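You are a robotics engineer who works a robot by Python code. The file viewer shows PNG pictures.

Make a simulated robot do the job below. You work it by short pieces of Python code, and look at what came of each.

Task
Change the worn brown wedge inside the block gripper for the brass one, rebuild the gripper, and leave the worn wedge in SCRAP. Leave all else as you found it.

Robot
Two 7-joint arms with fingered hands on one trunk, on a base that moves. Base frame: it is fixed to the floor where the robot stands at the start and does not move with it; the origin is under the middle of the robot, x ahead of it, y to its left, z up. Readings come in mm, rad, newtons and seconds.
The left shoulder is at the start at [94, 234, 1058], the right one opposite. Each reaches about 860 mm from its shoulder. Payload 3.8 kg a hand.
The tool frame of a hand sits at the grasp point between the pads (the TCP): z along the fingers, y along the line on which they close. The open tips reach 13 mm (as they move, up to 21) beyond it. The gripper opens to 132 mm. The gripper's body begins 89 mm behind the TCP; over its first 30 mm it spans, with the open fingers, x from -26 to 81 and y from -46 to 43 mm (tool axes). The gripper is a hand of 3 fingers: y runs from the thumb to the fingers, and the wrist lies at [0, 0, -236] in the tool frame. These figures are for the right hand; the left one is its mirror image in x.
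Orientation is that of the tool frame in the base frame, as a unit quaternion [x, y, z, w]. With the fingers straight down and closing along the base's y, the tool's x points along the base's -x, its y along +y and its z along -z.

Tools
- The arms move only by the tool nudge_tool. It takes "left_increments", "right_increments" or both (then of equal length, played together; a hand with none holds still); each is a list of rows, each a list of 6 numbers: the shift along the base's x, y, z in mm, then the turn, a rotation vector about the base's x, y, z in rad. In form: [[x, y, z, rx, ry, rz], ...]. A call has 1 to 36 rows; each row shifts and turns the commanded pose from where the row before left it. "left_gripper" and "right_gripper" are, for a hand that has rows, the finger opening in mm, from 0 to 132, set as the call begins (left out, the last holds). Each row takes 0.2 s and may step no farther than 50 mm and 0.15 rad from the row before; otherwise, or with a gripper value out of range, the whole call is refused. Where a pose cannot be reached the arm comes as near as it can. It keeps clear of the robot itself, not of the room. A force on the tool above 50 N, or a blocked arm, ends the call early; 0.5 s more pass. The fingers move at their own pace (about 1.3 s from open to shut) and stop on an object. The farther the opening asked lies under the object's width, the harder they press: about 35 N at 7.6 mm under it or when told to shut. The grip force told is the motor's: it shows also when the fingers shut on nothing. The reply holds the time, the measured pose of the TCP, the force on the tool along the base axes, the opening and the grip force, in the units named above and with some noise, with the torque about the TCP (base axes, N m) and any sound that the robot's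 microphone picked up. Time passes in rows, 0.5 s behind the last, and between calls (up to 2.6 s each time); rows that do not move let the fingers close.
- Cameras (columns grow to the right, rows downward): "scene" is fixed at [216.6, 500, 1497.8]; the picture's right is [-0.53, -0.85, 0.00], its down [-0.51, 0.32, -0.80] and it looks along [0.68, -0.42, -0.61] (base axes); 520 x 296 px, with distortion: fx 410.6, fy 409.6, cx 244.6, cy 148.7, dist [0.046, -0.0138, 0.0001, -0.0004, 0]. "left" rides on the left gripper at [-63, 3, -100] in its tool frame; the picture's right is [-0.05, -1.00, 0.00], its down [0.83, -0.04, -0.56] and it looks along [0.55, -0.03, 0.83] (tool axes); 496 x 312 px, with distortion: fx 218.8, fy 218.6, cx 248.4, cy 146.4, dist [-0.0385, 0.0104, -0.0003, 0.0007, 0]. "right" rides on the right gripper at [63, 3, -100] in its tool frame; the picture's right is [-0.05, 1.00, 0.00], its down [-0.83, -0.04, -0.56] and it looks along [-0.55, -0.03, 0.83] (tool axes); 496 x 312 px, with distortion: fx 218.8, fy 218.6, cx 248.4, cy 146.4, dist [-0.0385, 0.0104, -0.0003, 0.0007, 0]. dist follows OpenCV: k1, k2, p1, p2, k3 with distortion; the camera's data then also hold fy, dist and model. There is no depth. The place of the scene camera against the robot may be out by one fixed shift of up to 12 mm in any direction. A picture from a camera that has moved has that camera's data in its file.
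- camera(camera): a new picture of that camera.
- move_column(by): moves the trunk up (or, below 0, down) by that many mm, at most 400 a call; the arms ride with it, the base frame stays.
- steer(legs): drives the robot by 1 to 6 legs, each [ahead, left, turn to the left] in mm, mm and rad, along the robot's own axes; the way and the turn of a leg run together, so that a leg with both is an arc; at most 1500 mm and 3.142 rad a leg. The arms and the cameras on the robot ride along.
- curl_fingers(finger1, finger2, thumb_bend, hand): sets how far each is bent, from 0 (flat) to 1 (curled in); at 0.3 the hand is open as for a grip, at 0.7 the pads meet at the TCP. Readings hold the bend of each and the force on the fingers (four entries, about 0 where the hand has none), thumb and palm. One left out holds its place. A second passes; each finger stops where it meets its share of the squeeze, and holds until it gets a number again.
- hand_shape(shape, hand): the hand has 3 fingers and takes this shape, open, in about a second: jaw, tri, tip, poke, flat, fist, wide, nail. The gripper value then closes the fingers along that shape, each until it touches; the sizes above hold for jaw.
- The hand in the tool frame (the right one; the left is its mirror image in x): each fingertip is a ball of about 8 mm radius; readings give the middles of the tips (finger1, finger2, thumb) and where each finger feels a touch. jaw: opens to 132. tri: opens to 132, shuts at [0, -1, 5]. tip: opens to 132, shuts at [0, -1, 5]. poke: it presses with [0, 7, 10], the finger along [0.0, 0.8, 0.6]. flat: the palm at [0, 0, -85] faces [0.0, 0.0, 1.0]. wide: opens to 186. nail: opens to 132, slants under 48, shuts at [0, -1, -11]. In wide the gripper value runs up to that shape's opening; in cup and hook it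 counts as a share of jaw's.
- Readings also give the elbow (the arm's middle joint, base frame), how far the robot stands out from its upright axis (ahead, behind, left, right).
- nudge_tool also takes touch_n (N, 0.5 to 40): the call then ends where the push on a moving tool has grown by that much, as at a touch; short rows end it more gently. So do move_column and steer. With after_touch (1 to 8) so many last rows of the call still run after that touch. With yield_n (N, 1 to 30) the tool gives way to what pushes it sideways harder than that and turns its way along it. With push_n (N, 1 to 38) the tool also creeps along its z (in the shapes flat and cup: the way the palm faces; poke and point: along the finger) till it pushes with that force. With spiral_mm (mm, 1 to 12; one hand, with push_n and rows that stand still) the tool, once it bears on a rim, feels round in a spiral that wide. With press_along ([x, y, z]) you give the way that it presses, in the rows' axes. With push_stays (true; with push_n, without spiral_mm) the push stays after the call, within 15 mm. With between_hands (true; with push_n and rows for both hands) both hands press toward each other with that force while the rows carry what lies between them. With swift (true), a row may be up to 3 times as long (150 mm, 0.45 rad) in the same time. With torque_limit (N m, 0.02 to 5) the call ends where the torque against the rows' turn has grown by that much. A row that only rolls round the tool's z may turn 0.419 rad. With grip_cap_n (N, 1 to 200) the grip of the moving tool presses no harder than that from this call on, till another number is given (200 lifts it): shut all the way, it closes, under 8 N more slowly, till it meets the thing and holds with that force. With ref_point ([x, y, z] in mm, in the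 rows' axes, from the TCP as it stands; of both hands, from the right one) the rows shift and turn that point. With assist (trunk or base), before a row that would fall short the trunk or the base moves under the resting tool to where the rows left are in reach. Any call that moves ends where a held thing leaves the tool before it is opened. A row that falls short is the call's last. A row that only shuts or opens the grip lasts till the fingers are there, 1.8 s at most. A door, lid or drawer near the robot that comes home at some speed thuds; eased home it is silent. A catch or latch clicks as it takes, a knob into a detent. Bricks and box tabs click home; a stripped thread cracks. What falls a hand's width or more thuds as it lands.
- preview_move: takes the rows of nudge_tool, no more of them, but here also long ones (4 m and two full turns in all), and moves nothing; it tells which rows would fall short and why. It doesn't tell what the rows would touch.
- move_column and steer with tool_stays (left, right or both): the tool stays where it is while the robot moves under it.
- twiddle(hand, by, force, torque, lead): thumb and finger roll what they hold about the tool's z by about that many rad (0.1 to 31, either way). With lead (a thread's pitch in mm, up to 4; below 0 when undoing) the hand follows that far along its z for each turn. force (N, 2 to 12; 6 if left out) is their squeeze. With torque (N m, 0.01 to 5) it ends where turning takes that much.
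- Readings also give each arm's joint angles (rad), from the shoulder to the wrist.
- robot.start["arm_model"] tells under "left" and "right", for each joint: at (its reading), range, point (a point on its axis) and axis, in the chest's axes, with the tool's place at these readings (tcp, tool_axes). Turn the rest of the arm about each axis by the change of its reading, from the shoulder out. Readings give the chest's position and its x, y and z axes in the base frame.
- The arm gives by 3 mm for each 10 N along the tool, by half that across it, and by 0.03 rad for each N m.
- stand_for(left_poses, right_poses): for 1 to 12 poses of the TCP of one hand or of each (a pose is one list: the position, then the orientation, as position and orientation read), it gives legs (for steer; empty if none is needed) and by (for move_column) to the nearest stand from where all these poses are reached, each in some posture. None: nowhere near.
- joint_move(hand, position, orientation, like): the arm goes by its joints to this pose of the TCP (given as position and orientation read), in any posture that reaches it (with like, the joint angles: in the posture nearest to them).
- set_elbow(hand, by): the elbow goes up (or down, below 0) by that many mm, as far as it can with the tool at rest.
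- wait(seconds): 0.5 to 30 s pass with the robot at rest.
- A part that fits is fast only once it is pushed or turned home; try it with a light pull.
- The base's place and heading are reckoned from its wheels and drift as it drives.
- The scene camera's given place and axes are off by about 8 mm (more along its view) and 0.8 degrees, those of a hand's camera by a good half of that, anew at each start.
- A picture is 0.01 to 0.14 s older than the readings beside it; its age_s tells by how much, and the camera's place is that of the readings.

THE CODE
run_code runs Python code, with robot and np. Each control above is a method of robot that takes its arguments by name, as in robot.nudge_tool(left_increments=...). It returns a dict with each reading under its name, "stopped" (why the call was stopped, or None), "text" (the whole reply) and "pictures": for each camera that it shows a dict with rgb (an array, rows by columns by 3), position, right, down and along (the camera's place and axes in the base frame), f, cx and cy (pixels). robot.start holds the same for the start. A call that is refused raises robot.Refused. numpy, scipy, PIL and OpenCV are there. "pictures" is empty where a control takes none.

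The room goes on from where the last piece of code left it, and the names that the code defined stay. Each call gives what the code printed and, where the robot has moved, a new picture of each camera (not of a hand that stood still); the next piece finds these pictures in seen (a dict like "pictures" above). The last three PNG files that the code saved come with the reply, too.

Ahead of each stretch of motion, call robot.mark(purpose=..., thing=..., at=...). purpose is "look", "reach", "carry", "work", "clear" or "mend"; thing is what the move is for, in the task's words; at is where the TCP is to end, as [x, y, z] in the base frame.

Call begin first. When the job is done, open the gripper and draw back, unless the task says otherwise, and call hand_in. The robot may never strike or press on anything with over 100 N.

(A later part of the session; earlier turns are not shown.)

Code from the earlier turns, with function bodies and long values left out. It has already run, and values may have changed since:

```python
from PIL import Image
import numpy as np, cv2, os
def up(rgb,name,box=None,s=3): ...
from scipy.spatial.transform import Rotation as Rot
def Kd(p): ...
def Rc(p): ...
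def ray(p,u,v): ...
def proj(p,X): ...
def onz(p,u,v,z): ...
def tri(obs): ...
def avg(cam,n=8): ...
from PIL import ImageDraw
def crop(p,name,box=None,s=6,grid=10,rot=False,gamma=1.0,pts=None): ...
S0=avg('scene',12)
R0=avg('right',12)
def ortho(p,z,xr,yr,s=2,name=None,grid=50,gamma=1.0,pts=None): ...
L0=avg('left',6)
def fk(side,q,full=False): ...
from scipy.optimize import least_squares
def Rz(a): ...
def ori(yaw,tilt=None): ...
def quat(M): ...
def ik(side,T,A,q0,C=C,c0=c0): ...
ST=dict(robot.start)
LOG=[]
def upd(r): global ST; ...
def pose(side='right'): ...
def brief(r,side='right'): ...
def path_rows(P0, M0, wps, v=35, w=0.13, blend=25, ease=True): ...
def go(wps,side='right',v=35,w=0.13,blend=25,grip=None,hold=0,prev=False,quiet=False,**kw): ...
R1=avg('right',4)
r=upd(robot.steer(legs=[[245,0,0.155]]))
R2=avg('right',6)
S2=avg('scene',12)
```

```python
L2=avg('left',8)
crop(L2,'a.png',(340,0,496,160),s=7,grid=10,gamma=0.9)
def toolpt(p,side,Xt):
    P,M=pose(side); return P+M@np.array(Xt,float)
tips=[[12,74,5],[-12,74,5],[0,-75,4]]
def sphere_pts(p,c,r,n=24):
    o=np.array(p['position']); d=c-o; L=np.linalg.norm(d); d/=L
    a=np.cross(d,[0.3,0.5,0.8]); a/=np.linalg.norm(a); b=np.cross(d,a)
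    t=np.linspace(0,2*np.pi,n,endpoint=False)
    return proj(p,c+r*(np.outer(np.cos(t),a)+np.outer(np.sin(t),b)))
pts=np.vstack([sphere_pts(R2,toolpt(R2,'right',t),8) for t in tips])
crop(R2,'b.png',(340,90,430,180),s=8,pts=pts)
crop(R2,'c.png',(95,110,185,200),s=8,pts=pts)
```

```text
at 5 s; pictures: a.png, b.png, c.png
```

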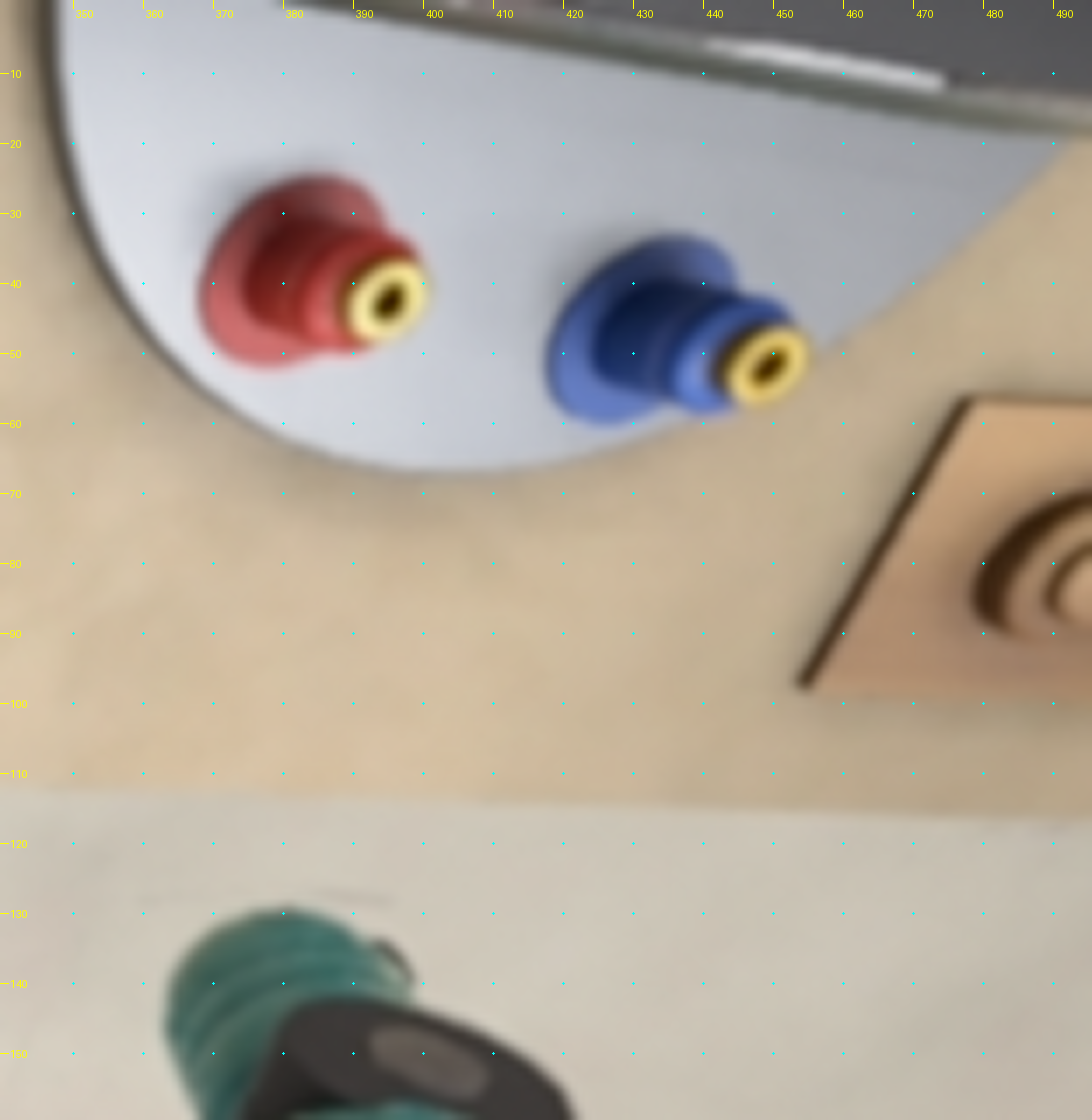

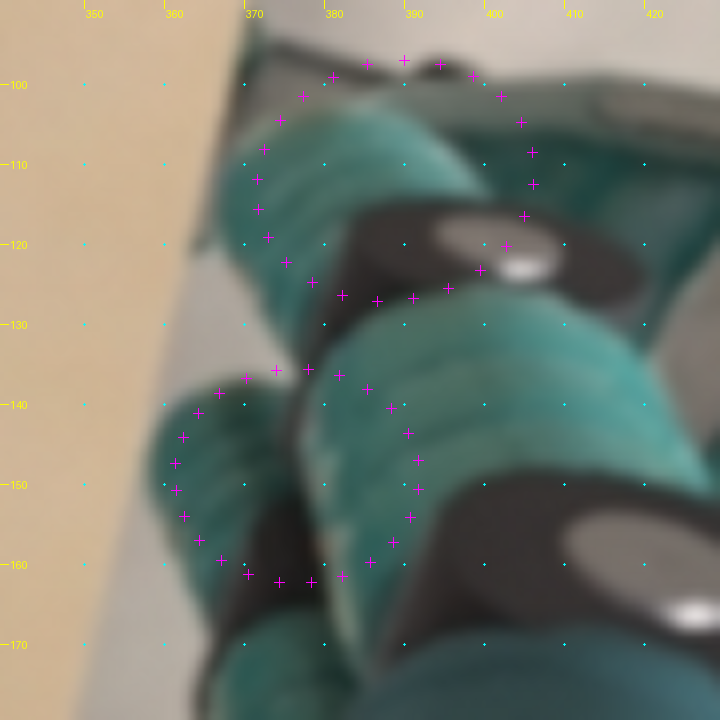

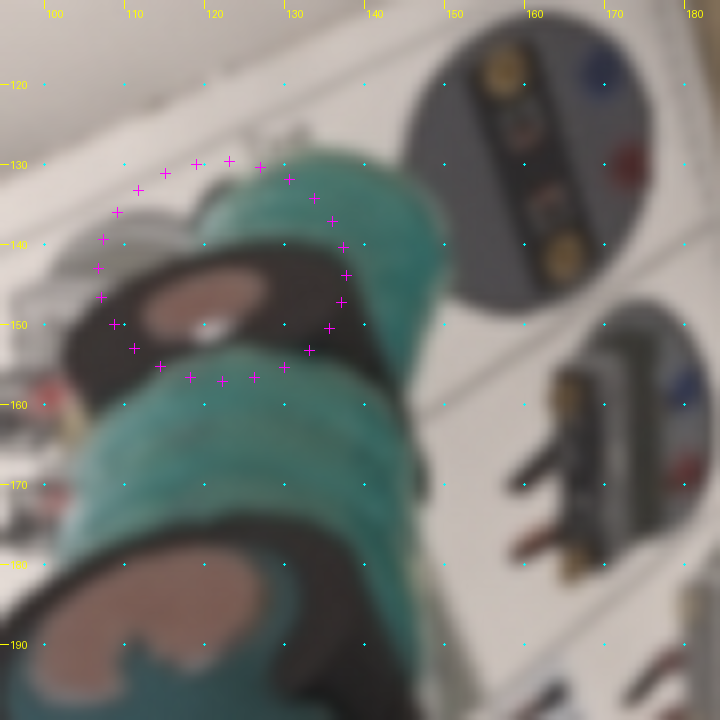

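```python
VIEWS={'R0':(R0,'right',True),'R1':(R1,'right',True),'R2':(R2,'right',False),'L2':(L2,'left',False),'S':(S2,'scene',False)}
OBS={
'studR':{'R0':(324,235),'R1':(84,159.5),'R2':(273.8,89.8),'S':(336.3,141.2)},
'blue':{'R0':(337.7,173.7),'R1':(153,150),'R2':(314.8,99.3),'S':(345.2,183.7),'L2':(449.3,51.8)},
'red':{'R1':(166.3,180.3),'R2':(306.3,140.2),'S':(322.4,197.4),'L2':(395,42.5)},
'peg1':{'R0':(260,156),'R1':(150,71.5),'R2':(350.5,3.5),'S':(387.8,177.5)},
'peg2':{'R0':(221,162),'R1':(128.5,22),'S':(403.7,165)},
'peg3':{'R0':(184.5,168.5),'S':(417.5,153.5)},
'stripfl':{'R0':(278,131.5),'R1':(180.5,86.5),'R2':(364.5,31),'S':(390.5,196),'L2':(455,98)},
'stripbl':{'R0':(283,162),'R1':(146,95),'R2':(320,33.5),'S':(367.3,183),'L2':(478.5,56.3)},
'cbr':{'R0':(311.5,234.5),'R1':(70,146.5),'R2':(248,71)},
'cfr':{'R0':(312,212.5),'R2':(297,74.5),'S':(348,152)},
'cfl':{'R2':(281,177.5),'S':(294.5,182)},
'cbl':{'R2':(245.7,177),'S':(277,169)},
'sheet':{'R1':(61,154),'R2':(176.5,94.5),'S':(275.5,152)},
'sheetL':{'R2':(215.5,247),'S':(126,243.5)},
'wedge':{'R0':(315.5,266),'R2':(89.3,80)},
'binfl':{'R0':(261.5,258.5),'S':(297,115)},'binfr':{'R0':(205.5,278),'S':(329.5,88)},'binbr':{'R0':(218.5,295.5),'S':(300.5,74.5)},'binbl':{'R0':(269.5,291),'S':(268.5,90)},
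'padRb':{'R2':(263,147.7),'S':(320.7,129)},'padRf':{'R2':(283.5,148.5),'S':(327.5,133.5)},
'padLb':{'R2':(261.3,179),'S':(306.7,136.5)},'padLf':{'R2':(278.5,179.5),'S':(313,141)},
'blockfr':{'R0':(303.5,181.5),'R1':(126,120),'R2':(287,59.5),'S':(342.8,176)},
'railfr':{'R1':(233.5,224),'R2':(326.5,203.5)},
}
# nominal camera in the tool frame
P_,M_=pose('right'); CAMt=M_.T@(R2['position']-P_); CAMR=Rc(R2)@M_
print(CAMt,CAMR)
TIPOBS=[([12,74,5],(382.5,117)),([-12,74,5],(372.3,149)),([0,-75,4],(136,141))]
TOOLCAM=dict(R2,position=CAMt,right=CAMR[0],down=CAMR[1],along=CAMR[2])
def corr(p,c,odo=None):
    q=dict(p); R=Rc(p); u,_,vt=np.linalg.svd(R); R=u@vt
    pos=np.array(p['position'])+R.T@c[:3]; R=Rot.from_rotvec(c[3:6]).as_matrix()@R
    if odo is not None:
        Z=Rz(odo[2]); pos=Z@pos+np.array([odo[0],odo[1],0]); R=R@Z.T
    q.update(position=pos,right=R[0],down=R[1],along=R[2]); return q
CAL={'right':np.zeros(6),'left':np.zeros(6),'scene':np.zeros(6),'odo':np.zeros(3)}
KNOWN={}
def BA(show=True):
    global PT
    names=[n for n in OBS if len(OBS[n])>1 or n in KNOWN]; vn=list(VIEWS)
    def views(x):
        cal={'right':x[0:6],'left':x[6:12],'scene':x[12:18]}
        out={}
        for j,k in enumerate(vn):
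            p,c,pre=VIEWS[k]
            out[k]=corr(p,cal[c]+(x[21+6*j:27+6*j] if c!='scene' else 0),x[18:21] if pre else None)
        return out
    n0=21+6*len(vn)
    x0=np.r_[CAL['right'],CAL['left'],CAL['scene'],CAL['odo'],np.zeros(6*len(vn))]
    V=views(x0)
    X0=[tri([(V[k],*uv) for k,uv in OBS[n].items()])[0] if len(OBS[n])>1 else np.array(KNOWN[n][0],float) for n in names]
    x0=np.r_[x0,np.ravel(X0)]
    byv={k:[(i,OBS[n][k]) for i,n in enumerate(names) if k in OBS[n]] for k in vn}
    def f(x):
        V=views(x); X=x[n0:].reshape(-1,3); res=[]
        for k in vn:
            if byv[k]:
                idx=[i for i,_ in byv[k]]; uv=np.array([u for _,u in byv[k]])
                res.append(((proj(V[k],X[idx])-uv)/0.6).ravel())
        tc=corr(TOOLCAM,x[0:6])
        for t,uv in TIPOBS: res.append((proj(tc,t)[0]-uv)/2.0)
        res+= [x[0:3]/[3,3,5],x[3:6]/0.006,x[6:9]/[3,3,5],x[9:12]/0.006,x[12:15]/12,x[15:18]/0.012,x[18:20]/8,x[20:21]/0.01]
        res.append((x[21:n0].reshape(-1,6)/[.3,.3,.3,.001,.001,.001]).ravel())
        for n,(val,sg) in KNOWN.items():
            res.append((X[names.index(n)]-np.array(val))/np.array(sg))
        return np.concatenate(res)
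    r=least_squares(f,x0,loss='soft_l1',f_scale=2.0,x_scale='jac')
    x=r.x; CAL.update(right=x[0:6],left=x[6:12],scene=x[12:18],odo=x[18:21])
    PT={n:x[n0+3*i:n0+3*i+3] for i,n in enumerate(names)}; V=views(x)
    cov=np.linalg.pinv(r.jac.T@r.jac); sd=np.sqrt(np.diag(cov))
    if show:
        for k in CAL: print(k,np.round(CAL[k],4).tolist())
        print('sd right',np.round(sd[:6],4).tolist())
        for i,n in enumerate(names):
            print(n,PT[n],'sd',sd[n0+3*i:n0+3*i+3].round(1),{k:round(float(np.linalg.norm(proj(V[k],PT[n])[0]-uv)),1) for k,uv in OBS[n].items()})
        print([ (proj(corr(TOOLCAM,x[0:6]),t)[0]-uv).round(1) for t,uv in TIPOBS])
    return V
V=BA()
```

```text
[  64.99    1.63 -101.29] [[-0.05  1.    0.  ]
 [-0.83 -0.04 -0.56]
 [-0.56 -0.03  0.83]]
right [-2.3654, 0.0784, -9.3828, 0.0012, 0.001, 0.0078]
left [-0.8151, -1.2919, -1.5025, -0.0016, 0.0007, 0.0013]
scene [9.2953, 7.5354, 7.0852, 0.0176, -0.0131, -0.0118]
odo [-2.2315, 1.4964, 0.0009]
sd right [0.9499, 0.863, 1.1934, 0.0033, 0.0035, 0.004]
studR [704.02 -63.72 942.95] sd [0.9 0.9 2.4] {'R0': 0.5, 'R1': 0.6, 'R2': 0.1, 'S': 0.3}
blue [636.03 -36.84 884.31] sd [1.1 1.  2.7] {'R0': 0.1, 'R1': 0.0, 'R2': 0.1, 'S': 0.1, 'L2': 0.1}
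red [631.07  30.7  883.9 ] sd [1.2 1.3 2.8] {'R1': 0.2, 'R2': 0.3, 'S': 0.2, 'L2': 0.0}
peg1 [ 617.03 -154.29  857.87] sd [1.3 1.2 3. ] {'R0': 0.2, 'R1': 0.4, 'R2': 0.4, 'S': 0.2}
peg2 [ 626.87 -218.15  858.18] sd [1.7 1.7 3.6] {'R0': 0.2, 'R1': 0.0, 'S': 0.2}
peg3 [ 638.38 -280.72  857.71] sd [2.7 3.  4.4] {'R0': 0.1, 'S': 0.1}
stripfl [ 581.64 -126.23  844.41] sd [1.5 1.2 3.2] {'R0': 0.5, 'R1': 0.3, 'R2': 0.1, 'S': 0.3, 'L2': 0.2}
stripbl [ 640.19 -115.61  844.29] sd [1.1 1.  3.2] {'R0': 0.6, 'R1': 0.1, 'R2': 0.4, 'S': 0.7, 'L2': 0.2}
cbr [733.59 -74.16 922.26] sd [0.9 0.9 2.6] {'R0': 0.2, 'R1': 0.9, 'R2': 0.9}
cfr [678.28 -78.48 922.95] sd [1.  0.9 2.5] {'R0': 1.1, 'R2': 0.7, 'S': 0.5}
cfl [666.64  78.63 922.94] sd [1.3 1.8 2.7] {'R2': 0.3, 'S': 0.4}
cbl [719.93  84.18 921.98] sd [1.3 1.9 2.8] {'R2': 0.2, 'S': 0.2}
sheet [841.24  -6.68 845.23] sd [1.8 1.4 3.6] {'R1': 0.4, 'R2': 0.3, 'S': 0.3}
sheetL [768.77 406.32 847.97] sd [2.8 4.7 4.2] {'R2': 0.2, 'S': 0.1}
wedge [967.38 -20.   855.93] sd [4.1 2.1 5. ] {'R0': 0.0, 'R2': 0.0}
binfl [ 942.49 -154.64  846.6 ] sd [4.6 2.2 4.4] {'R0': 0.1, 'S': 0.1}
binfr [ 968.17 -293.43  878.9 ] sd [5.9 3.6 4.6] {'R0': 0.4, 'S': 0.6}
binbr [1081.69 -276.46  874.81] sd [7.4 3.8 5. ] {'R0': 0.2, 'S': 0.2}
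binbl [1055.84 -135.95  876.02] sd [6.1 2.5 4.5] {'R0': 0.4, 'S': 0.5}
padRb [711.49 -18.25 989.85] sd [0.9 1.3 2.2] {'R2': 0.1, 'S': 0.2}
padRf [690.71 -19.57 989.96] sd [1.  1.3 2.2] {'R2': 0.2, 'S': 0.3}
padLb [707.08  23.67 990.56] sd [1.  1.6 2.2] {'R2': 0.3, 'S': 0.5}
padLf [687.81  22.52 990.38] sd [1.1 1.5 2.2] {'R2': 0.1, 'S': 0.1}
blockfr [680.35 -78.52 853.47] sd [1.  0.9 3.2] {'R0': 0.4, 'R1': 0.9, 'R2': 0.4, 'S': 0.5}
railfr [527.16 214.05 842.27] sd [2.6 4.3 4.7] {'R1': 0.1, 'R2': 0.1}
[array([ 0.2, -1.6]), array([-0.7,  0.4]), array([-0.7,  1.4])]
at 5 s; pictures: none, as the robot has not moved
```

```python
r=robot.camera(camera='right'); print(r.keys()); print(r['text'])
ps=[robot.camera(camera='right')['pictures']['right'] for i in range(8)]
print(np.array([p['position'] for p in ps])); print(np.array([p['along'] for p in ps])*100)
print(R2['position'], LOG[-1]['pictures'].keys())
if 'right' in LOG[-1]['pictures']: print(LOG[-1]['pictures']['right']['position'])
```

```text
dict_keys(['stopped', 'text', 'taken', 'pictures'])
taken
[[ 735.6 -137.1 1166.9]
 [ 735.6 -137.1 1166.9]
 [ 735.6 -137.1 1166.9]
 [ 735.6 -137.1 1166.9]
 [ 735.6 -137.1 1166.9]
 [ 735.6 -137.1 1166.9]
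 [ 735.6 -137.1 1166.9]
 [ 735.6 -137.1 1166.9]]
[[ -5.42  55.5  -83.01]
 [ -5.42  55.5  -83.01]
 [ -5.42  55.5  -83.01]
 [ -5.42  55.5  -83.01]
 [ -5.42  55.5  -83.01]
 [ -5.42  55.5  -83.01]
 [ -5.42  55.5  -83.01]
 [ -5.42  55.5  -83.01]]
[ 735.6 -137.1 1166.9] dict_keys([])
at 5 s; pictures: none, as the robot has not moved
```

```python
print(LOG[0]['pictures'].keys())
TOOLCAM['position']=np.array([63,3,-100.])
V=BA()
```

```text
dict_keys([])
right [-3.3217, -0.7299, -10.4002, 0.0028, -0.0002, 0.0075]
left [-1.301, -1.4919, -1.5261, -0.0017, 0.0011, 0.0013]
scene [7.4288, 8.837, 3.2792, 0.0162, -0.014, -0.0125]
odo [-3.2449, 1.1946, 0.0005]
sd right [1.0207, 0.8683, 1.3176, 0.0034, 0.0035, 0.004]
studR [704.56 -64.11 942.24] sd [0.9 0.9 2.4] {'R0': 0.5, 'R1': 0.6, 'R2': 0.1, 'S': 0.2}
blue [636.09 -36.98 883.27] sd [1.1 1.  2.7] {'R0': 0.1, 'R1': 0.1, 'R2': 0.1, 'S': 0.1, 'L2': 0.1}
red [631.13  30.88 883.01] sd [1.2 1.3 2.8] {'R1': 0.3, 'R2': 0.3, 'S': 0.3, 'L2': 0.0}
peg1 [ 617.   -155.15  856.52] sd [1.3 1.2 3. ] {'R0': 0.2, 'R1': 0.3, 'R2': 0.4, 'S': 0.2}
peg2 [ 626.8  -219.39  856.97] sd [1.7 1.7 3.6] {'R0': 0.3, 'R1': 0.1, 'S': 0.2}
peg3 [ 638.47 -282.7   856.15] sd [2.8 3.  4.4] {'R0': 0.1, 'S': 0.2}
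stripfl [ 581.4 -126.9  843. ] sd [1.5 1.2 3.2] {'R0': 0.6, 'R1': 0.3, 'R2': 0.2, 'S': 0.2, 'L2': 0.3}
stripbl [ 640.26 -116.2   842.93] sd [1.2 1.  3.2] {'R0': 0.5, 'R1': 0.1, 'R2': 0.4, 'S': 0.6, 'L2': 0.2}
cbr [734.28 -74.58 921.47] sd [1.  1.  2.7] {'R0': 0.3, 'R1': 0.9, 'R2': 1.0}
cfr [678.65 -78.92 922.08] sd [1.  0.9 2.6] {'R0': 1.0, 'R2': 0.6, 'S': 0.5}
cfl [666.85  79.19 922.17] sd [1.3 1.9 2.7] {'R2': 0.3, 'S': 0.4}
cbl [720.47  84.7  921.24] sd [1.3 1.9 2.8] {'R2': 0.2, 'S': 0.2}
sheet [842.26  -6.73 844.14] sd [1.8 1.4 3.6] {'R1': 0.5, 'R2': 0.3, 'S': 0.4}
sheetL [769.34 408.48 847.44] sd [2.8 4.6 4.2] {'R2': 0.2, 'S': 0.1}
wedge [967.98 -20.53 856.23] sd [4.1 2.1 5. ] {'R0': 0.1, 'R2': 0.0}
binfl [ 943.9  -155.56  846.12] sd [4.6 2.2 4.5] {'R0': 0.1, 'S': 0.1}
binfr [ 969.68 -295.24  878.55] sd [5.9 3.6 4.6] {'R0': 0.4, 'S': 0.7}
binbr [1083.53 -278.07  874.77] sd [7.4 3.8 5. ] {'R0': 0.1, 'S': 0.2}
binbl [1057.61 -136.76  876.02] sd [6.  2.5 4.5] {'R0': 0.3, 'S': 0.4}
padRb [712.09 -18.39 989.31] sd [1.  1.3 2.3] {'R2': 0.1, 'S': 0.2}
padRf [691.17 -19.7  989.4 ] sd [1.  1.3 2.2] {'R2': 0.2, 'S': 0.3}
padLb [707.63  23.82 990.05] sd [1.1 1.6 2.2] {'R2': 0.3, 'S': 0.5}
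padLf [688.22  22.69 989.86] sd [1.1 1.6 2.2] {'R2': 0.1, 'S': 0.1}
blockfr [680.67 -78.91 852.28] sd [1.  0.9 3.2] {'R0': 0.4, 'R1': 0.9, 'R2': 0.4, 'S': 0.5}
railfr [526.62 214.93 841.83] sd [2.6 4.3 4.7] {'R1': 0.1, 'R2': 0.1}
[array([ 0.1, -2.4]), array([-0.8, -0. ]), array([-2.8,  0.9])]
at 5 s; pictures: none, as the robot has not moved
```

```python
DC=np.array([700.0,2.6,0]); DYAW=0.08
def dev(x,y,z): return DC+Rz(DYAW)@np.array([x,y,0.])+np.array([0,0,z])
def todev(P): return Rz(-DYAW)@(np.array(P)-DC)
def rect(p,org,ax,ay,ar,br,s=8,name=None,grid=10,gamma=0.7,pts=None):
    # picture of plane org + a*ax + b*ay ; a runs along picture right, b along picture up
    a=np.arange(ar[0],ar[1],np.sign(ar[1]-ar[0])/s); b=np.arange(br[1],br[0],-np.sign(br[1]-br[0])/s)
    A,B=np.meshgrid(a,b); Pw=np.array(org)+A[...,None]*np.array(ax)+B[...,None]*np.array(ay)
    Xc=(Pw.reshape(-1,3)-p['position'])@Rc(p).T
    K,d=Kd(p); x=Xc[:,0]/Xc[:,2]; y=Xc[:,1]/Xc[:,2]; r2=x*x+y*y; k=1+d[0]*r2+d[1]*r2*r2
    u=K[0,0]*(x*k+2*d[2]*x*y+d[3]*(r2+2*x*x))+K[0,2]; v=K[1,1]*(y*k+d[2]*(r2+2*y*y)+2*d[3]*x*y)+K[1,2]
    u[(Xc[:,2]<=1)|(r2>2.5)]=-10
    src=p.get('rgbf',p['rgb']).astype(np.float32)
    im=cv2.remap(src,u.reshape(A.shape).astype(np.float32),v.reshape(A.shape).astype(np.float32),cv2.INTER_CUBIC).clip(0,255)
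    I=Image.fromarray((255*(im/255.)**gamma).astype(np.uint8)); dr=ImageDraw.Draw(I)
    m=lambda aa,bb:(abs(aa-ar[0])*s,abs(br[1]-bb)*s)
    if grid:
        ga=range(int(np.ceil(min(ar)/grid))*grid,int(max(ar))+1,grid); gb=range(int(np.ceil(min(br)/grid))*grid,int(max(br))+1,grid)
        for aa in ga:
            dr.text((m(aa,br[1])[0]-6,2),str(aa),fill=(255,255,0))
            for bb in gb:
                x,y=m(aa,bb); dr.ellipse([x-1,y-1,x+1,y+1],fill=(0,255,255))
        for bb in gb: dr.text((2,m(ar[0],bb)[1]-5),str(bb),fill=(255,255,0))
    if pts is not None:
        for aa,bb in pts:
            x,y=m(aa,bb); dr.line([(x-5,y),(x+5,y)],fill=(255,0,255)); dr.line([(x,y-5),(x,y+5)],fill=(255,0,255))
    if name: I.save(name)
    return I
def EX(): return Rz(DYAW)@np.array([1.,0,0])
def EY(): return Rz(DYAW)@np.array([0.,1,0])
EZ=np.array([0,0,1.])
def front(p,x,name=None,yr=(95,-95),zr=(880,1005),s=7,**k): return rect(p,dev(x,0,0),EY(),EZ,yr,zr,s,name,**k)
def top(p,z,name=None,yr=(95,-95),xr=(-45,45),s=7,**k): return rect(p,dev(0,0,z),EY(),EX(),yr,xr,s,name,**k)
def side(p,y,name=None,xr=(-45,45),zr=(880,1005),s=7,**k): return rect(p,dev(0,y,0),EX(),EZ,xr,zr,s,name,**k)
Sc=corr(S0,CAL['scene'])
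front(Sc,-11,'a.png',gamma=0.55); front(V['R0'],-11,'b.png',gamma=0.55); top(V['R2'],941,'c.png',gamma=0.55)
for n in PT: print(n,todev(PT[n]))
```

```text
studR [ -0.78 -66.86 942.24]
blue [-66.86 -34.35 883.27]
red [-66.39  33.7  883.01]
peg1 [ -95.34 -150.61  856.52]
peg2 [ -90.71 -215.43  856.97]
peg3 [ -84.14 -279.47  856.15]
stripfl [-128.57 -119.61  843.  ]
stripbl [ -69.04 -113.65  842.93]
cbr [ 28.   -79.67 921.47]
cfr [-27.8  -79.56 922.08]
cfl [-26.92  78.99 922.17]
cbl [ 26.96  80.21 921.24]
sheet [141.06 -20.67 844.14]
sheetL [101.56 399.04 847.44]
wedge [265.27 -44.47 856.23]
binfl [ 230.48 -177.14  846.12]
binfr [ 245.02 -318.43  878.55]
binbr [ 359.87 -310.43  874.77]
binbl [ 345.33 -167.49  876.02]
padRb [ 10.37 -21.89 989.31]
padRf [-10.58 -21.52 989.4 ]
padLb [  9.3   20.54 990.05]
padLf [-10.14  20.96 989.86]
blockfr [-25.79 -79.7  852.28]
railfr [-155.85  225.51  841.83]
at 5 s; pictures: a.png, b.png, c.png
```

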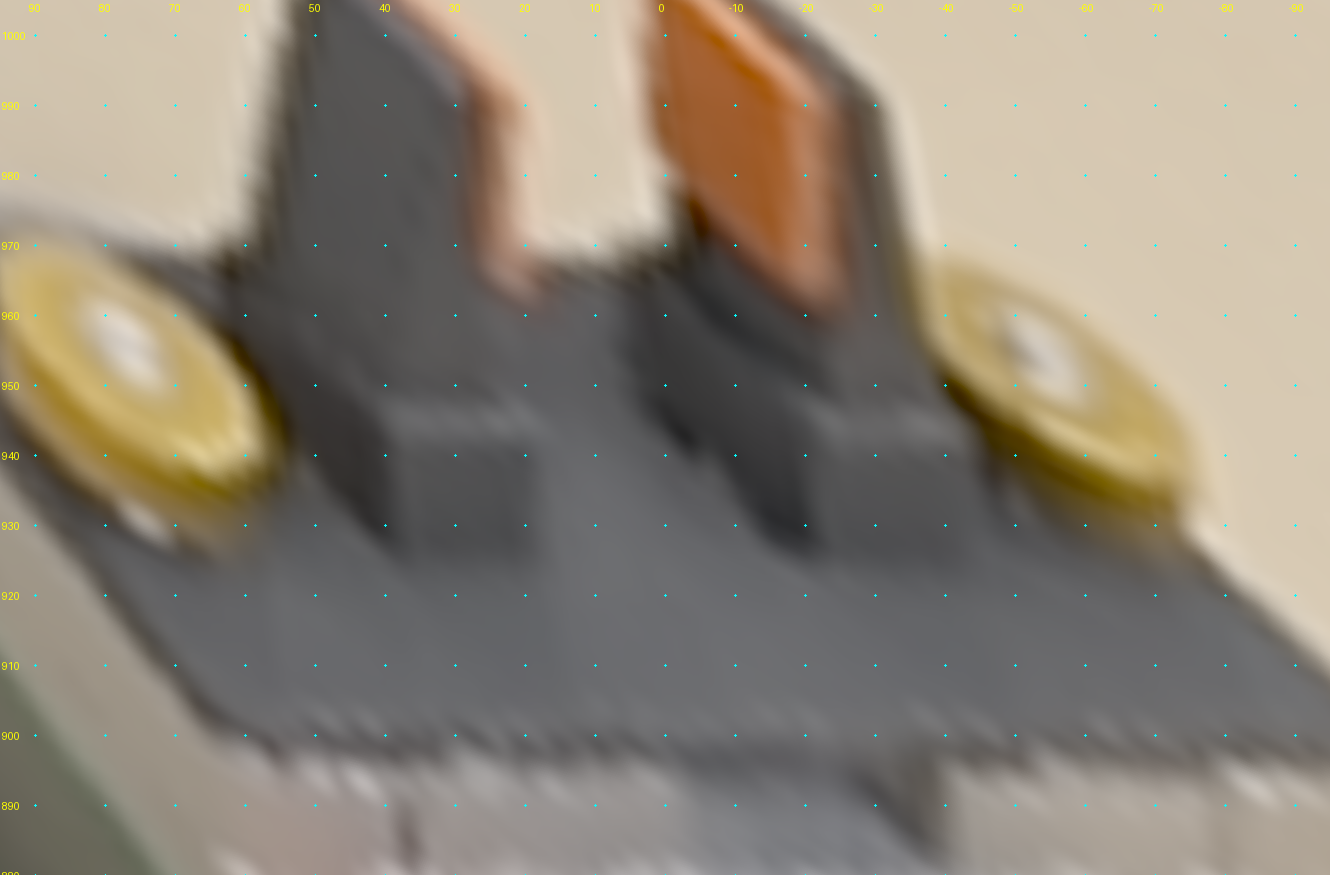

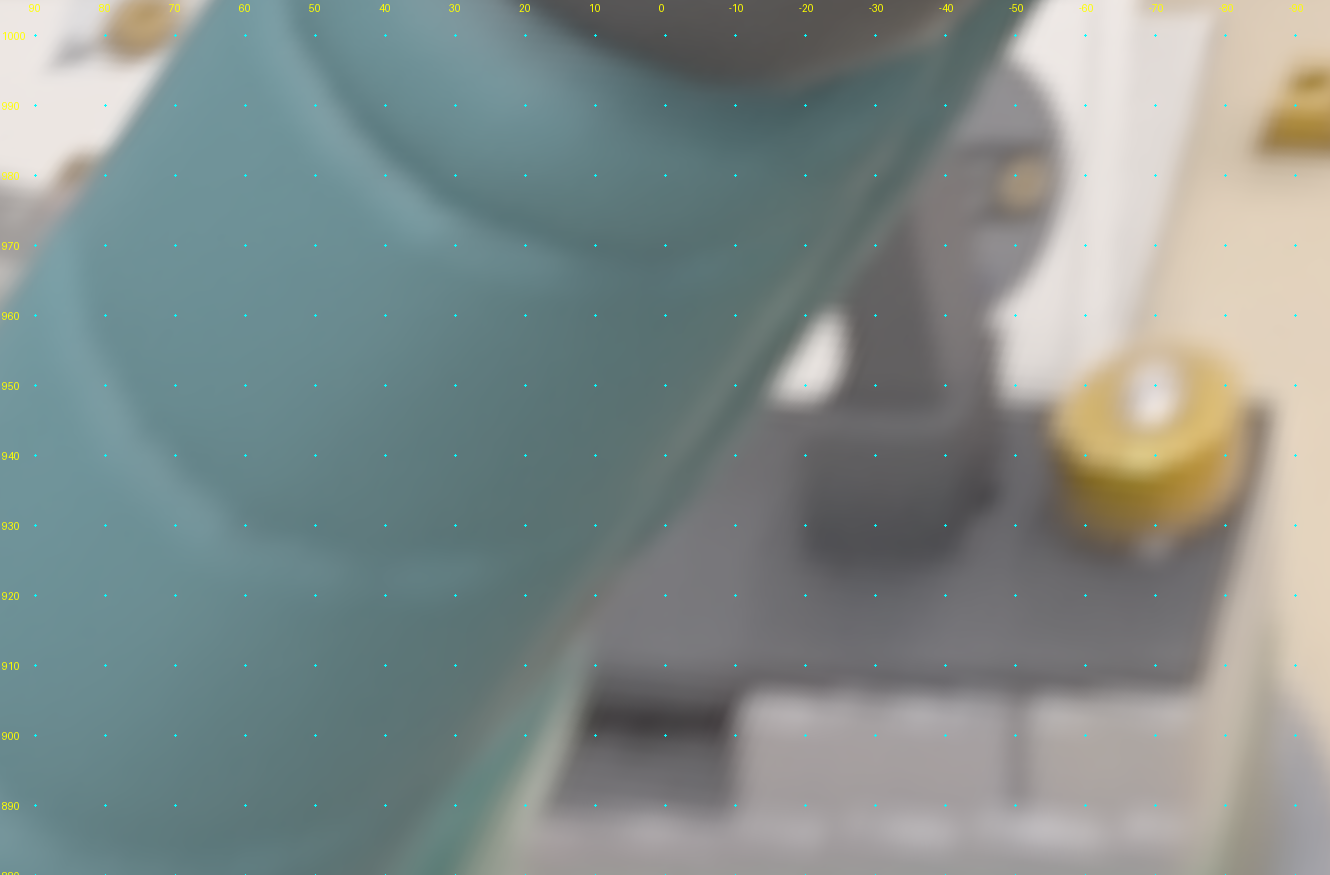

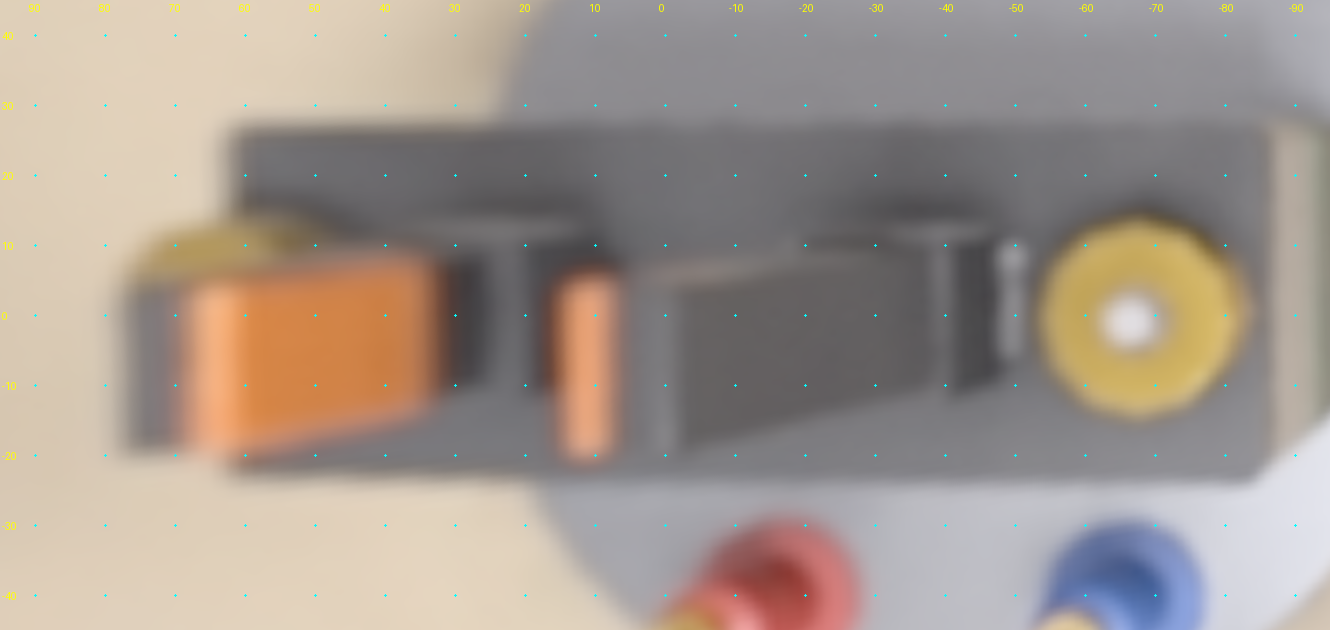

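```python
MW=ori(np.pi/2+DYAW)
def shot(name=None,n=5,cam='right'):
    p=avg(cam,n); p['tool']=pose(cam) if cam!='scene' else None
    if name: VIEWS[name]=(p,cam,False)
    return p
def cr(p,cam='right'): return corr(p,CAL[cam])
robot.mark(purpose='reach',thing='right finger of the block gripper',at=list(dev(0,-31,941)))
r=go([(dev(0,-31,1030),MW),(dev(0,-31,995),MW)],grip=56,v=25)
print(r['right_fingertips'])
R3=shot('R3')
print(pose()[1].T@(R3['position']-pose()[0]))
P,M=pose()
pts=np.vstack([sphere_pts(cr(R3),P+M@np.array(t),8) for t in r['right_fingertips']]+[proj(cr(R3),[PT[n] for n in PT if n in('studR','blue','red','cbr','cfr','cfl','cbl','padRb','padRf','padLb','padLf')])])
crop(R3,'a.png',(130,0,380,230),s=5.5,rot=True,gamma=0.7,pts=pts)
```

```text
t 6.8 stop None pos [703.  -30.2 993.3] yaw,ry,rx [1.654, 0.0, -0.0] F [0.3, -0.2, 0.4] Tq [0.01, 0.01, -0.02] w 58.5 gf 2.9 ff [0.0, 0.0, 0.0, 0.1, 0.1, 0.1]
   >> right joints allow a turn about the tool's z of: [5.061, -1.222]
[[11.6, 37.0, 5.0], [-11.9, 36.8, 5.8], [-0.4, -39.3, 3.8]]
[  62.37    1.71 -102.  ]
at 7 s; pictures: scene, right, a.png
```

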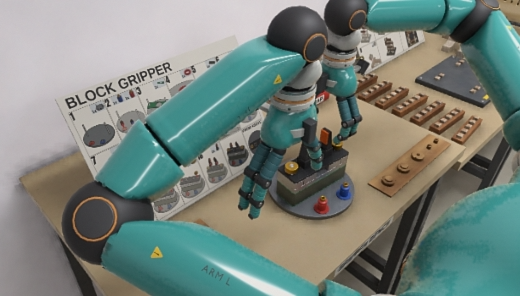

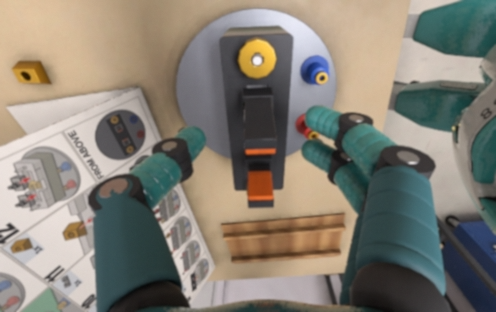

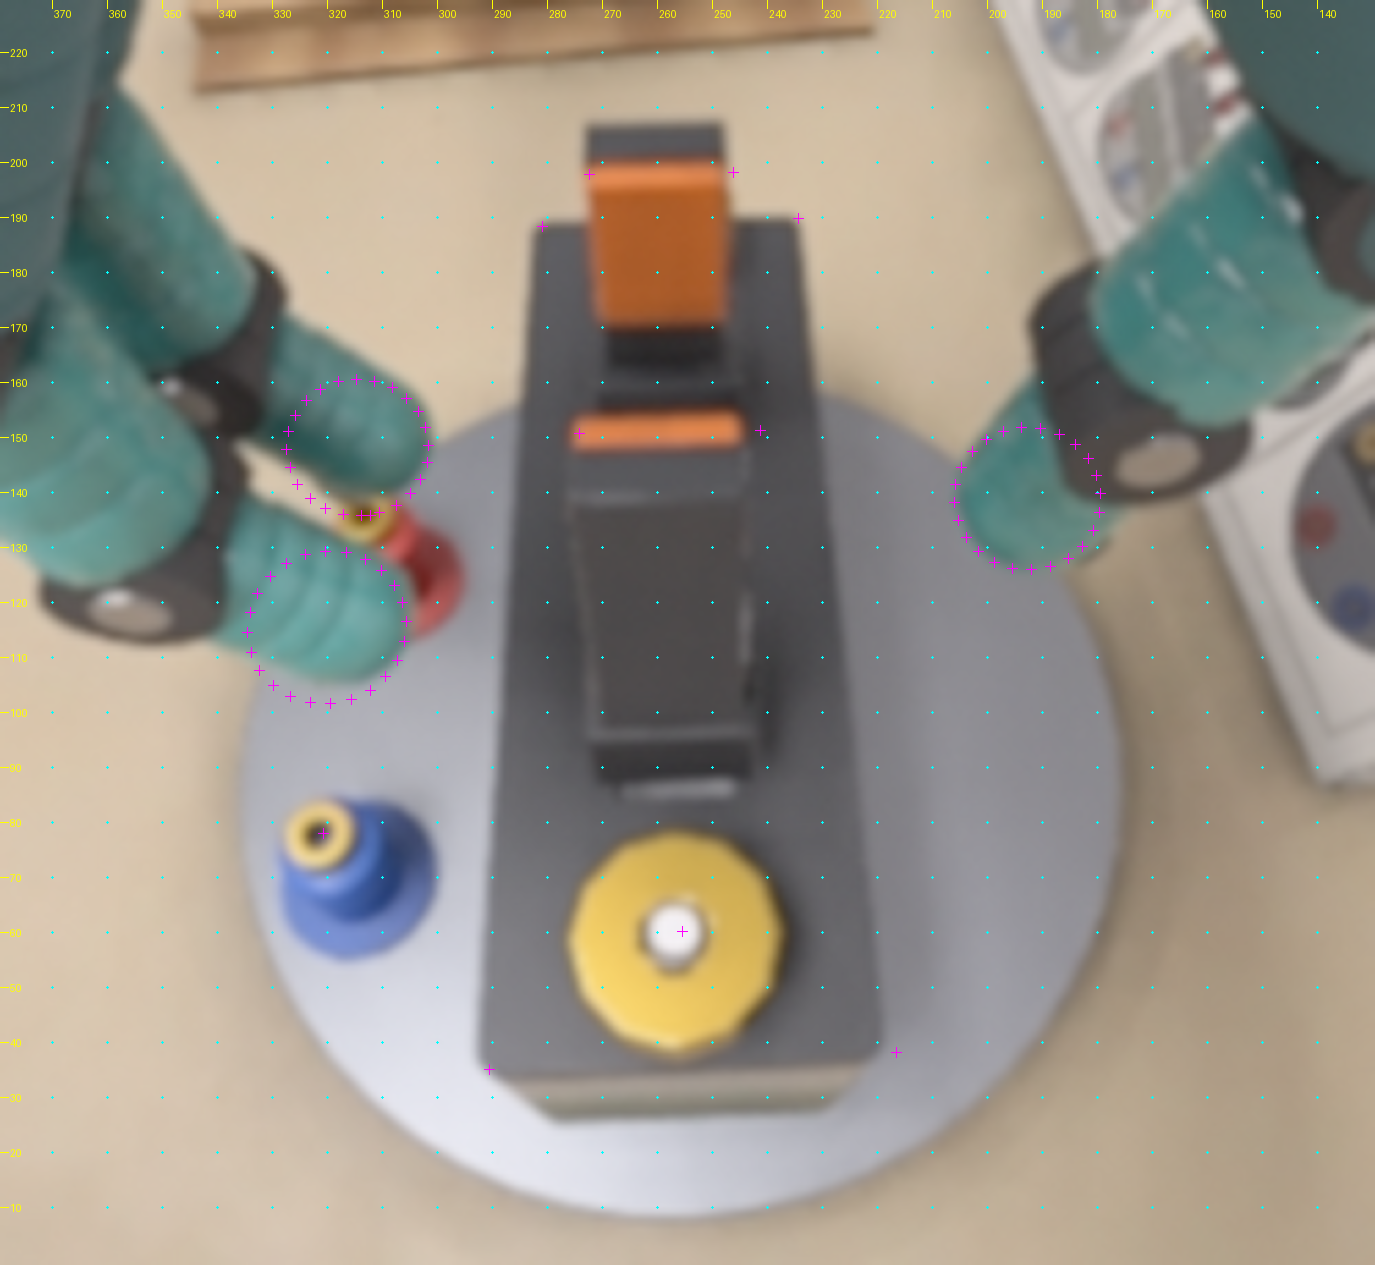

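```python
for n,uv in {'studR':(257,60.2),'blue':(321.6,78),'red':(313.7,136),'cbr':(218.5,37.5),'cfr':(293,34.5),'cfl':(282.3,189),'cbl':(234.3,189.7),'sheet':(139,86.5),'railfr':(344.5,212.5)}.items(): OBS[n]['R3']=uv
crop(R3,'a.png',(0,50,70,110),s=10,rot=True)
OBS['wedge']['R3']=(24,75)
for n in ['padRb','padRf','padLb','padLf']: OBS.pop(n)
TIPOBS+=[([12,37.2,5],(319.5,118.5)),([-12,37.2,5],(314,150.5)),([0,-38.5,4],(193,138.5))]
V=BA()
# camera rotation in tool frame from several poses
Rs=[]
for p,q in [(R0,robot.start['right_orientation']),(R1,LOG[0]['right_orientation']),(R2,LOG[1]['right_orientation']),(R3,LOG[2]['right_orientation'])]:
    Rs.append(Rc(p)@Rot.from_quat(q).as_matrix())
CAMR=Rot.from_matrix(np.array(Rs)).mean().as_matrix(); print(np.round(CAMR,4).tolist())
TOOLCAM.update(right=CAMR[0],down=CAMR[1],along=CAMR[2])
def picpose(p):
    M=Rot.from_matrix(Rc(p).T@CAMR).as_matrix(); return np.array(p['position'])-M@np.array([63,3,-100.]),M
print(picpose(R3)[0],todev(picpose(R3)[0]))
```

```text
right [-4.3004, -0.7898, -10.8016, 0.004, -0.0037, 0.009]
left [-0.4915, -0.7771, -1.2294, -0.0013, -0.0001, 0.002]
scene [10.4553, 9.5238, 5.378, 0.0148, -0.0122, -0.0129]
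odo [-2.8183, 1.6555, -0.0011]
sd right [0.7468, 0.6451, 1.0748, 0.0026, 0.0031, 0.0039]
studR [704.34 -64.31 943.04] sd [0.6 0.7 1.7] {'R0': 0.6, 'R1': 0.7, 'R2': 0.3, 'S': 0.3, 'R3': 0.2}
blue [635.84 -37.4  884.29] sd [0.8 0.8 1.9] {'R0': 0.1, 'R1': 0.2, 'R2': 0.1, 'S': 0.1, 'L2': 0.2, 'R3': 0.1}
red [630.51  30.32 884.41] sd [0.9 1.  1.9] {'R1': 0.5, 'R2': 0.2, 'S': 0.3, 'L2': 0.2, 'R3': 0.4}
peg1 [ 616.95 -155.43  857.44] sd [1.1 1.  2.2] {'R0': 0.3, 'R1': 0.2, 'R2': 0.3, 'S': 0.2}
peg2 [ 626.77 -219.45  857.87] sd [1.6 1.3 2.8] {'R0': 0.3, 'R1': 0.2, 'S': 0.2}
peg3 [ 638.68 -282.86  856.7 ] sd [2.7 2.6 3.9] {'R0': 0.1, 'S': 0.2}
stripfl [ 581.3  -127.29  844.12] sd [1.2 1.  2.3] {'R0': 0.6, 'R1': 0.3, 'R2': 0.1, 'S': 0.1, 'L2': 0.2}
stripbl [ 640.04 -116.5   844.05] sd [0.9 0.9 2.3] {'R0': 0.5, 'R1': 0.1, 'R2': 0.4, 'S': 0.6, 'L2': 0.2}
cbr [733.64 -75.   922.53] sd [0.7 0.7 2. ] {'R0': 0.4, 'R1': 0.8, 'R2': 1.0, 'R3': 0.3}
cfr [678.06 -79.45 923.2 ] sd [0.7 0.7 1.8] {'R0': 1.0, 'R2': 0.9, 'S': 0.5, 'R3': 0.4}
cfl [665.96  78.72 923.73] sd [1.  1.6 1.9] {'R2': 0.4, 'S': 0.3, 'R3': 0.2}
cbl [720.27  83.85 922.43] sd [0.9 1.6 2. ] {'R2': 0.3, 'S': 0.5, 'R3': 0.3}
sheet [841.43  -7.17 845.32] sd [1.5 1.2 2.7] {'R1': 0.5, 'R2': 0.6, 'S': 0.4, 'R3': 0.2}
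sheetL [767.45 406.5  849.55] sd [2.6 3.8 3.3] {'R2': 0.1, 'S': 0.1}
wedge [965.18 -21.27 859.08] sd [3.  1.6 3.2] {'R0': 0.2, 'R2': 0.2, 'R3': 0.2}
binfl [ 942.63 -155.33  847.85] sd [4.4 2.1 3.6] {'R0': 0.1, 'S': 0.1}
binfr [ 968.62 -294.69  879.93] sd [5.7 3.3 3.9] {'R0': 0.4, 'S': 0.7}
binbr [1081.95 -277.36  876.44] sd [7.  3.6 4.2] {'R0': 0.1, 'S': 0.2}
binbl [1055.81 -136.47  877.9 ] sd [5.7 2.5 3.7] {'R0': 0.3, 'S': 0.4}
blockfr [680.36 -79.2  853.38] sd [0.9 0.8 2.3] {'R0': 0.4, 'R1': 0.9, 'R2': 0.3, 'S': 0.4}
railfr [525.96 211.81 844.94] sd [2.1 3.3 3.2] {'R1': 0.1, 'R2': 0.3, 'R3': 0.3}
[array([ 0.4, -2.1]), array([-0.7, -0. ]), array([-1.8,  0.6]), array([-0.3, -1.6]), array([-0. ,  0.3]), array([-0.9,  1.2])]
[[-0.0507, 0.9987, 0.0007], [-0.83, -0.0418, -0.5561], [-0.5554, -0.0288, 0.8311]]
[704.37 -29.66 995.18] [  1.78 -32.51 995.18]
at 7 s; pictures: a.png
```

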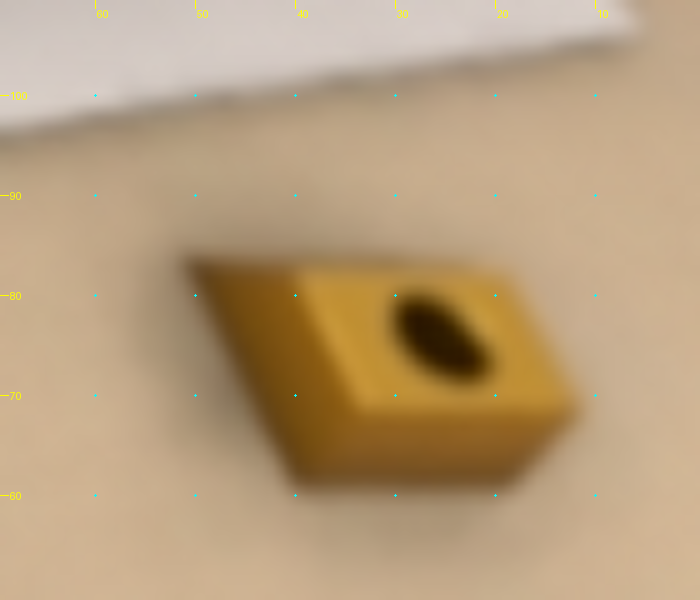

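```python
DC=np.array([699.3,2.0,0]); DYAW=0.081; MW=ori(np.pi/2+DYAW)
OBS['wedge']['R3']=(25.3,75.7)
def rpose(side='right'):
    return np.array(ST[side+'_position'],float), Rot.from_quat(ST[side+'_orientation']).as_matrix()
def pose(side='right'):
    if side!='right': return rpose(side)
    return picpose(robot.camera(camera='right')['pictures']['right'])
def where(tag=''):
    P,M=pose(); print(tag,'pic pose dev',todev(P),'rot',np.round(Rot.from_matrix(M@MW.T).as_rotvec(),4).tolist()); return P,M
def grip(w,cap=None,side='right',n=1,**kw):
    a={side+'_increments':[[0.]*6]*n,side+'_gripper':w}; a.update(kw)
    if cap: a['grip_cap_n']=cap
    r=upd(robot.nudge_tool(**a)); brief(r,side); print('   tips',r[side+'_fingertips']); return r
r=go([(dev(0,-31,942),MW)],grip=42,v=20)
where()
R4=shot('R4')
r=grip(0,cap=30); where()
R5=shot()
crop(R4,'a.png',(160,40,360,260),s=5,rot=True,gamma=0.7)
crop(R5,'b.png',(160,40,360,260),s=5,rot=True,gamma=0.7)
```

```text
t 8.1 stop None pos [702.6 -27.9 941.7] yaw,ry,rx [1.654, 0.0, -0.0] F [-0.1, 0.5, -0.7] Tq [0.01, -0.02, 0.0] w 41.8 gf 0.1 ff [0.0, 0.1, 0.0, 0.1, 0.1, 0.1]
   >> right joints allow a turn about the tool's z of: [5.061, -1.222]
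 pic pose dev [  1.62 -31.98 940.5 ] rot [-0.0017, 0.0019, 0.0016]
t 9.6 stop None pos [702.1 -27.9 941.5] yaw,ry,rx [1.654, 0.001, 0.001] F [-1.7, 0.5, 0.3] Tq [-0.01, 0.05, -0.04] w 20.4 gf 29.2 ff [14.4, 14.6, 0.1, 0.1, 27.4, 0.1]
   >> right joints allow a turn about the tool's z of: [5.061, -1.222]
   tips [[12.1, 17.8, 5.5], [-12.7, 17.1, 5.3], [-0.1, -17.5, 2.8]]
 pic pose dev [  1.06 -31.9  940.32] rot [-0.0014, 0.0029, 0.001]
at 10 s; pictures: scene, right, a.png, b.png
```

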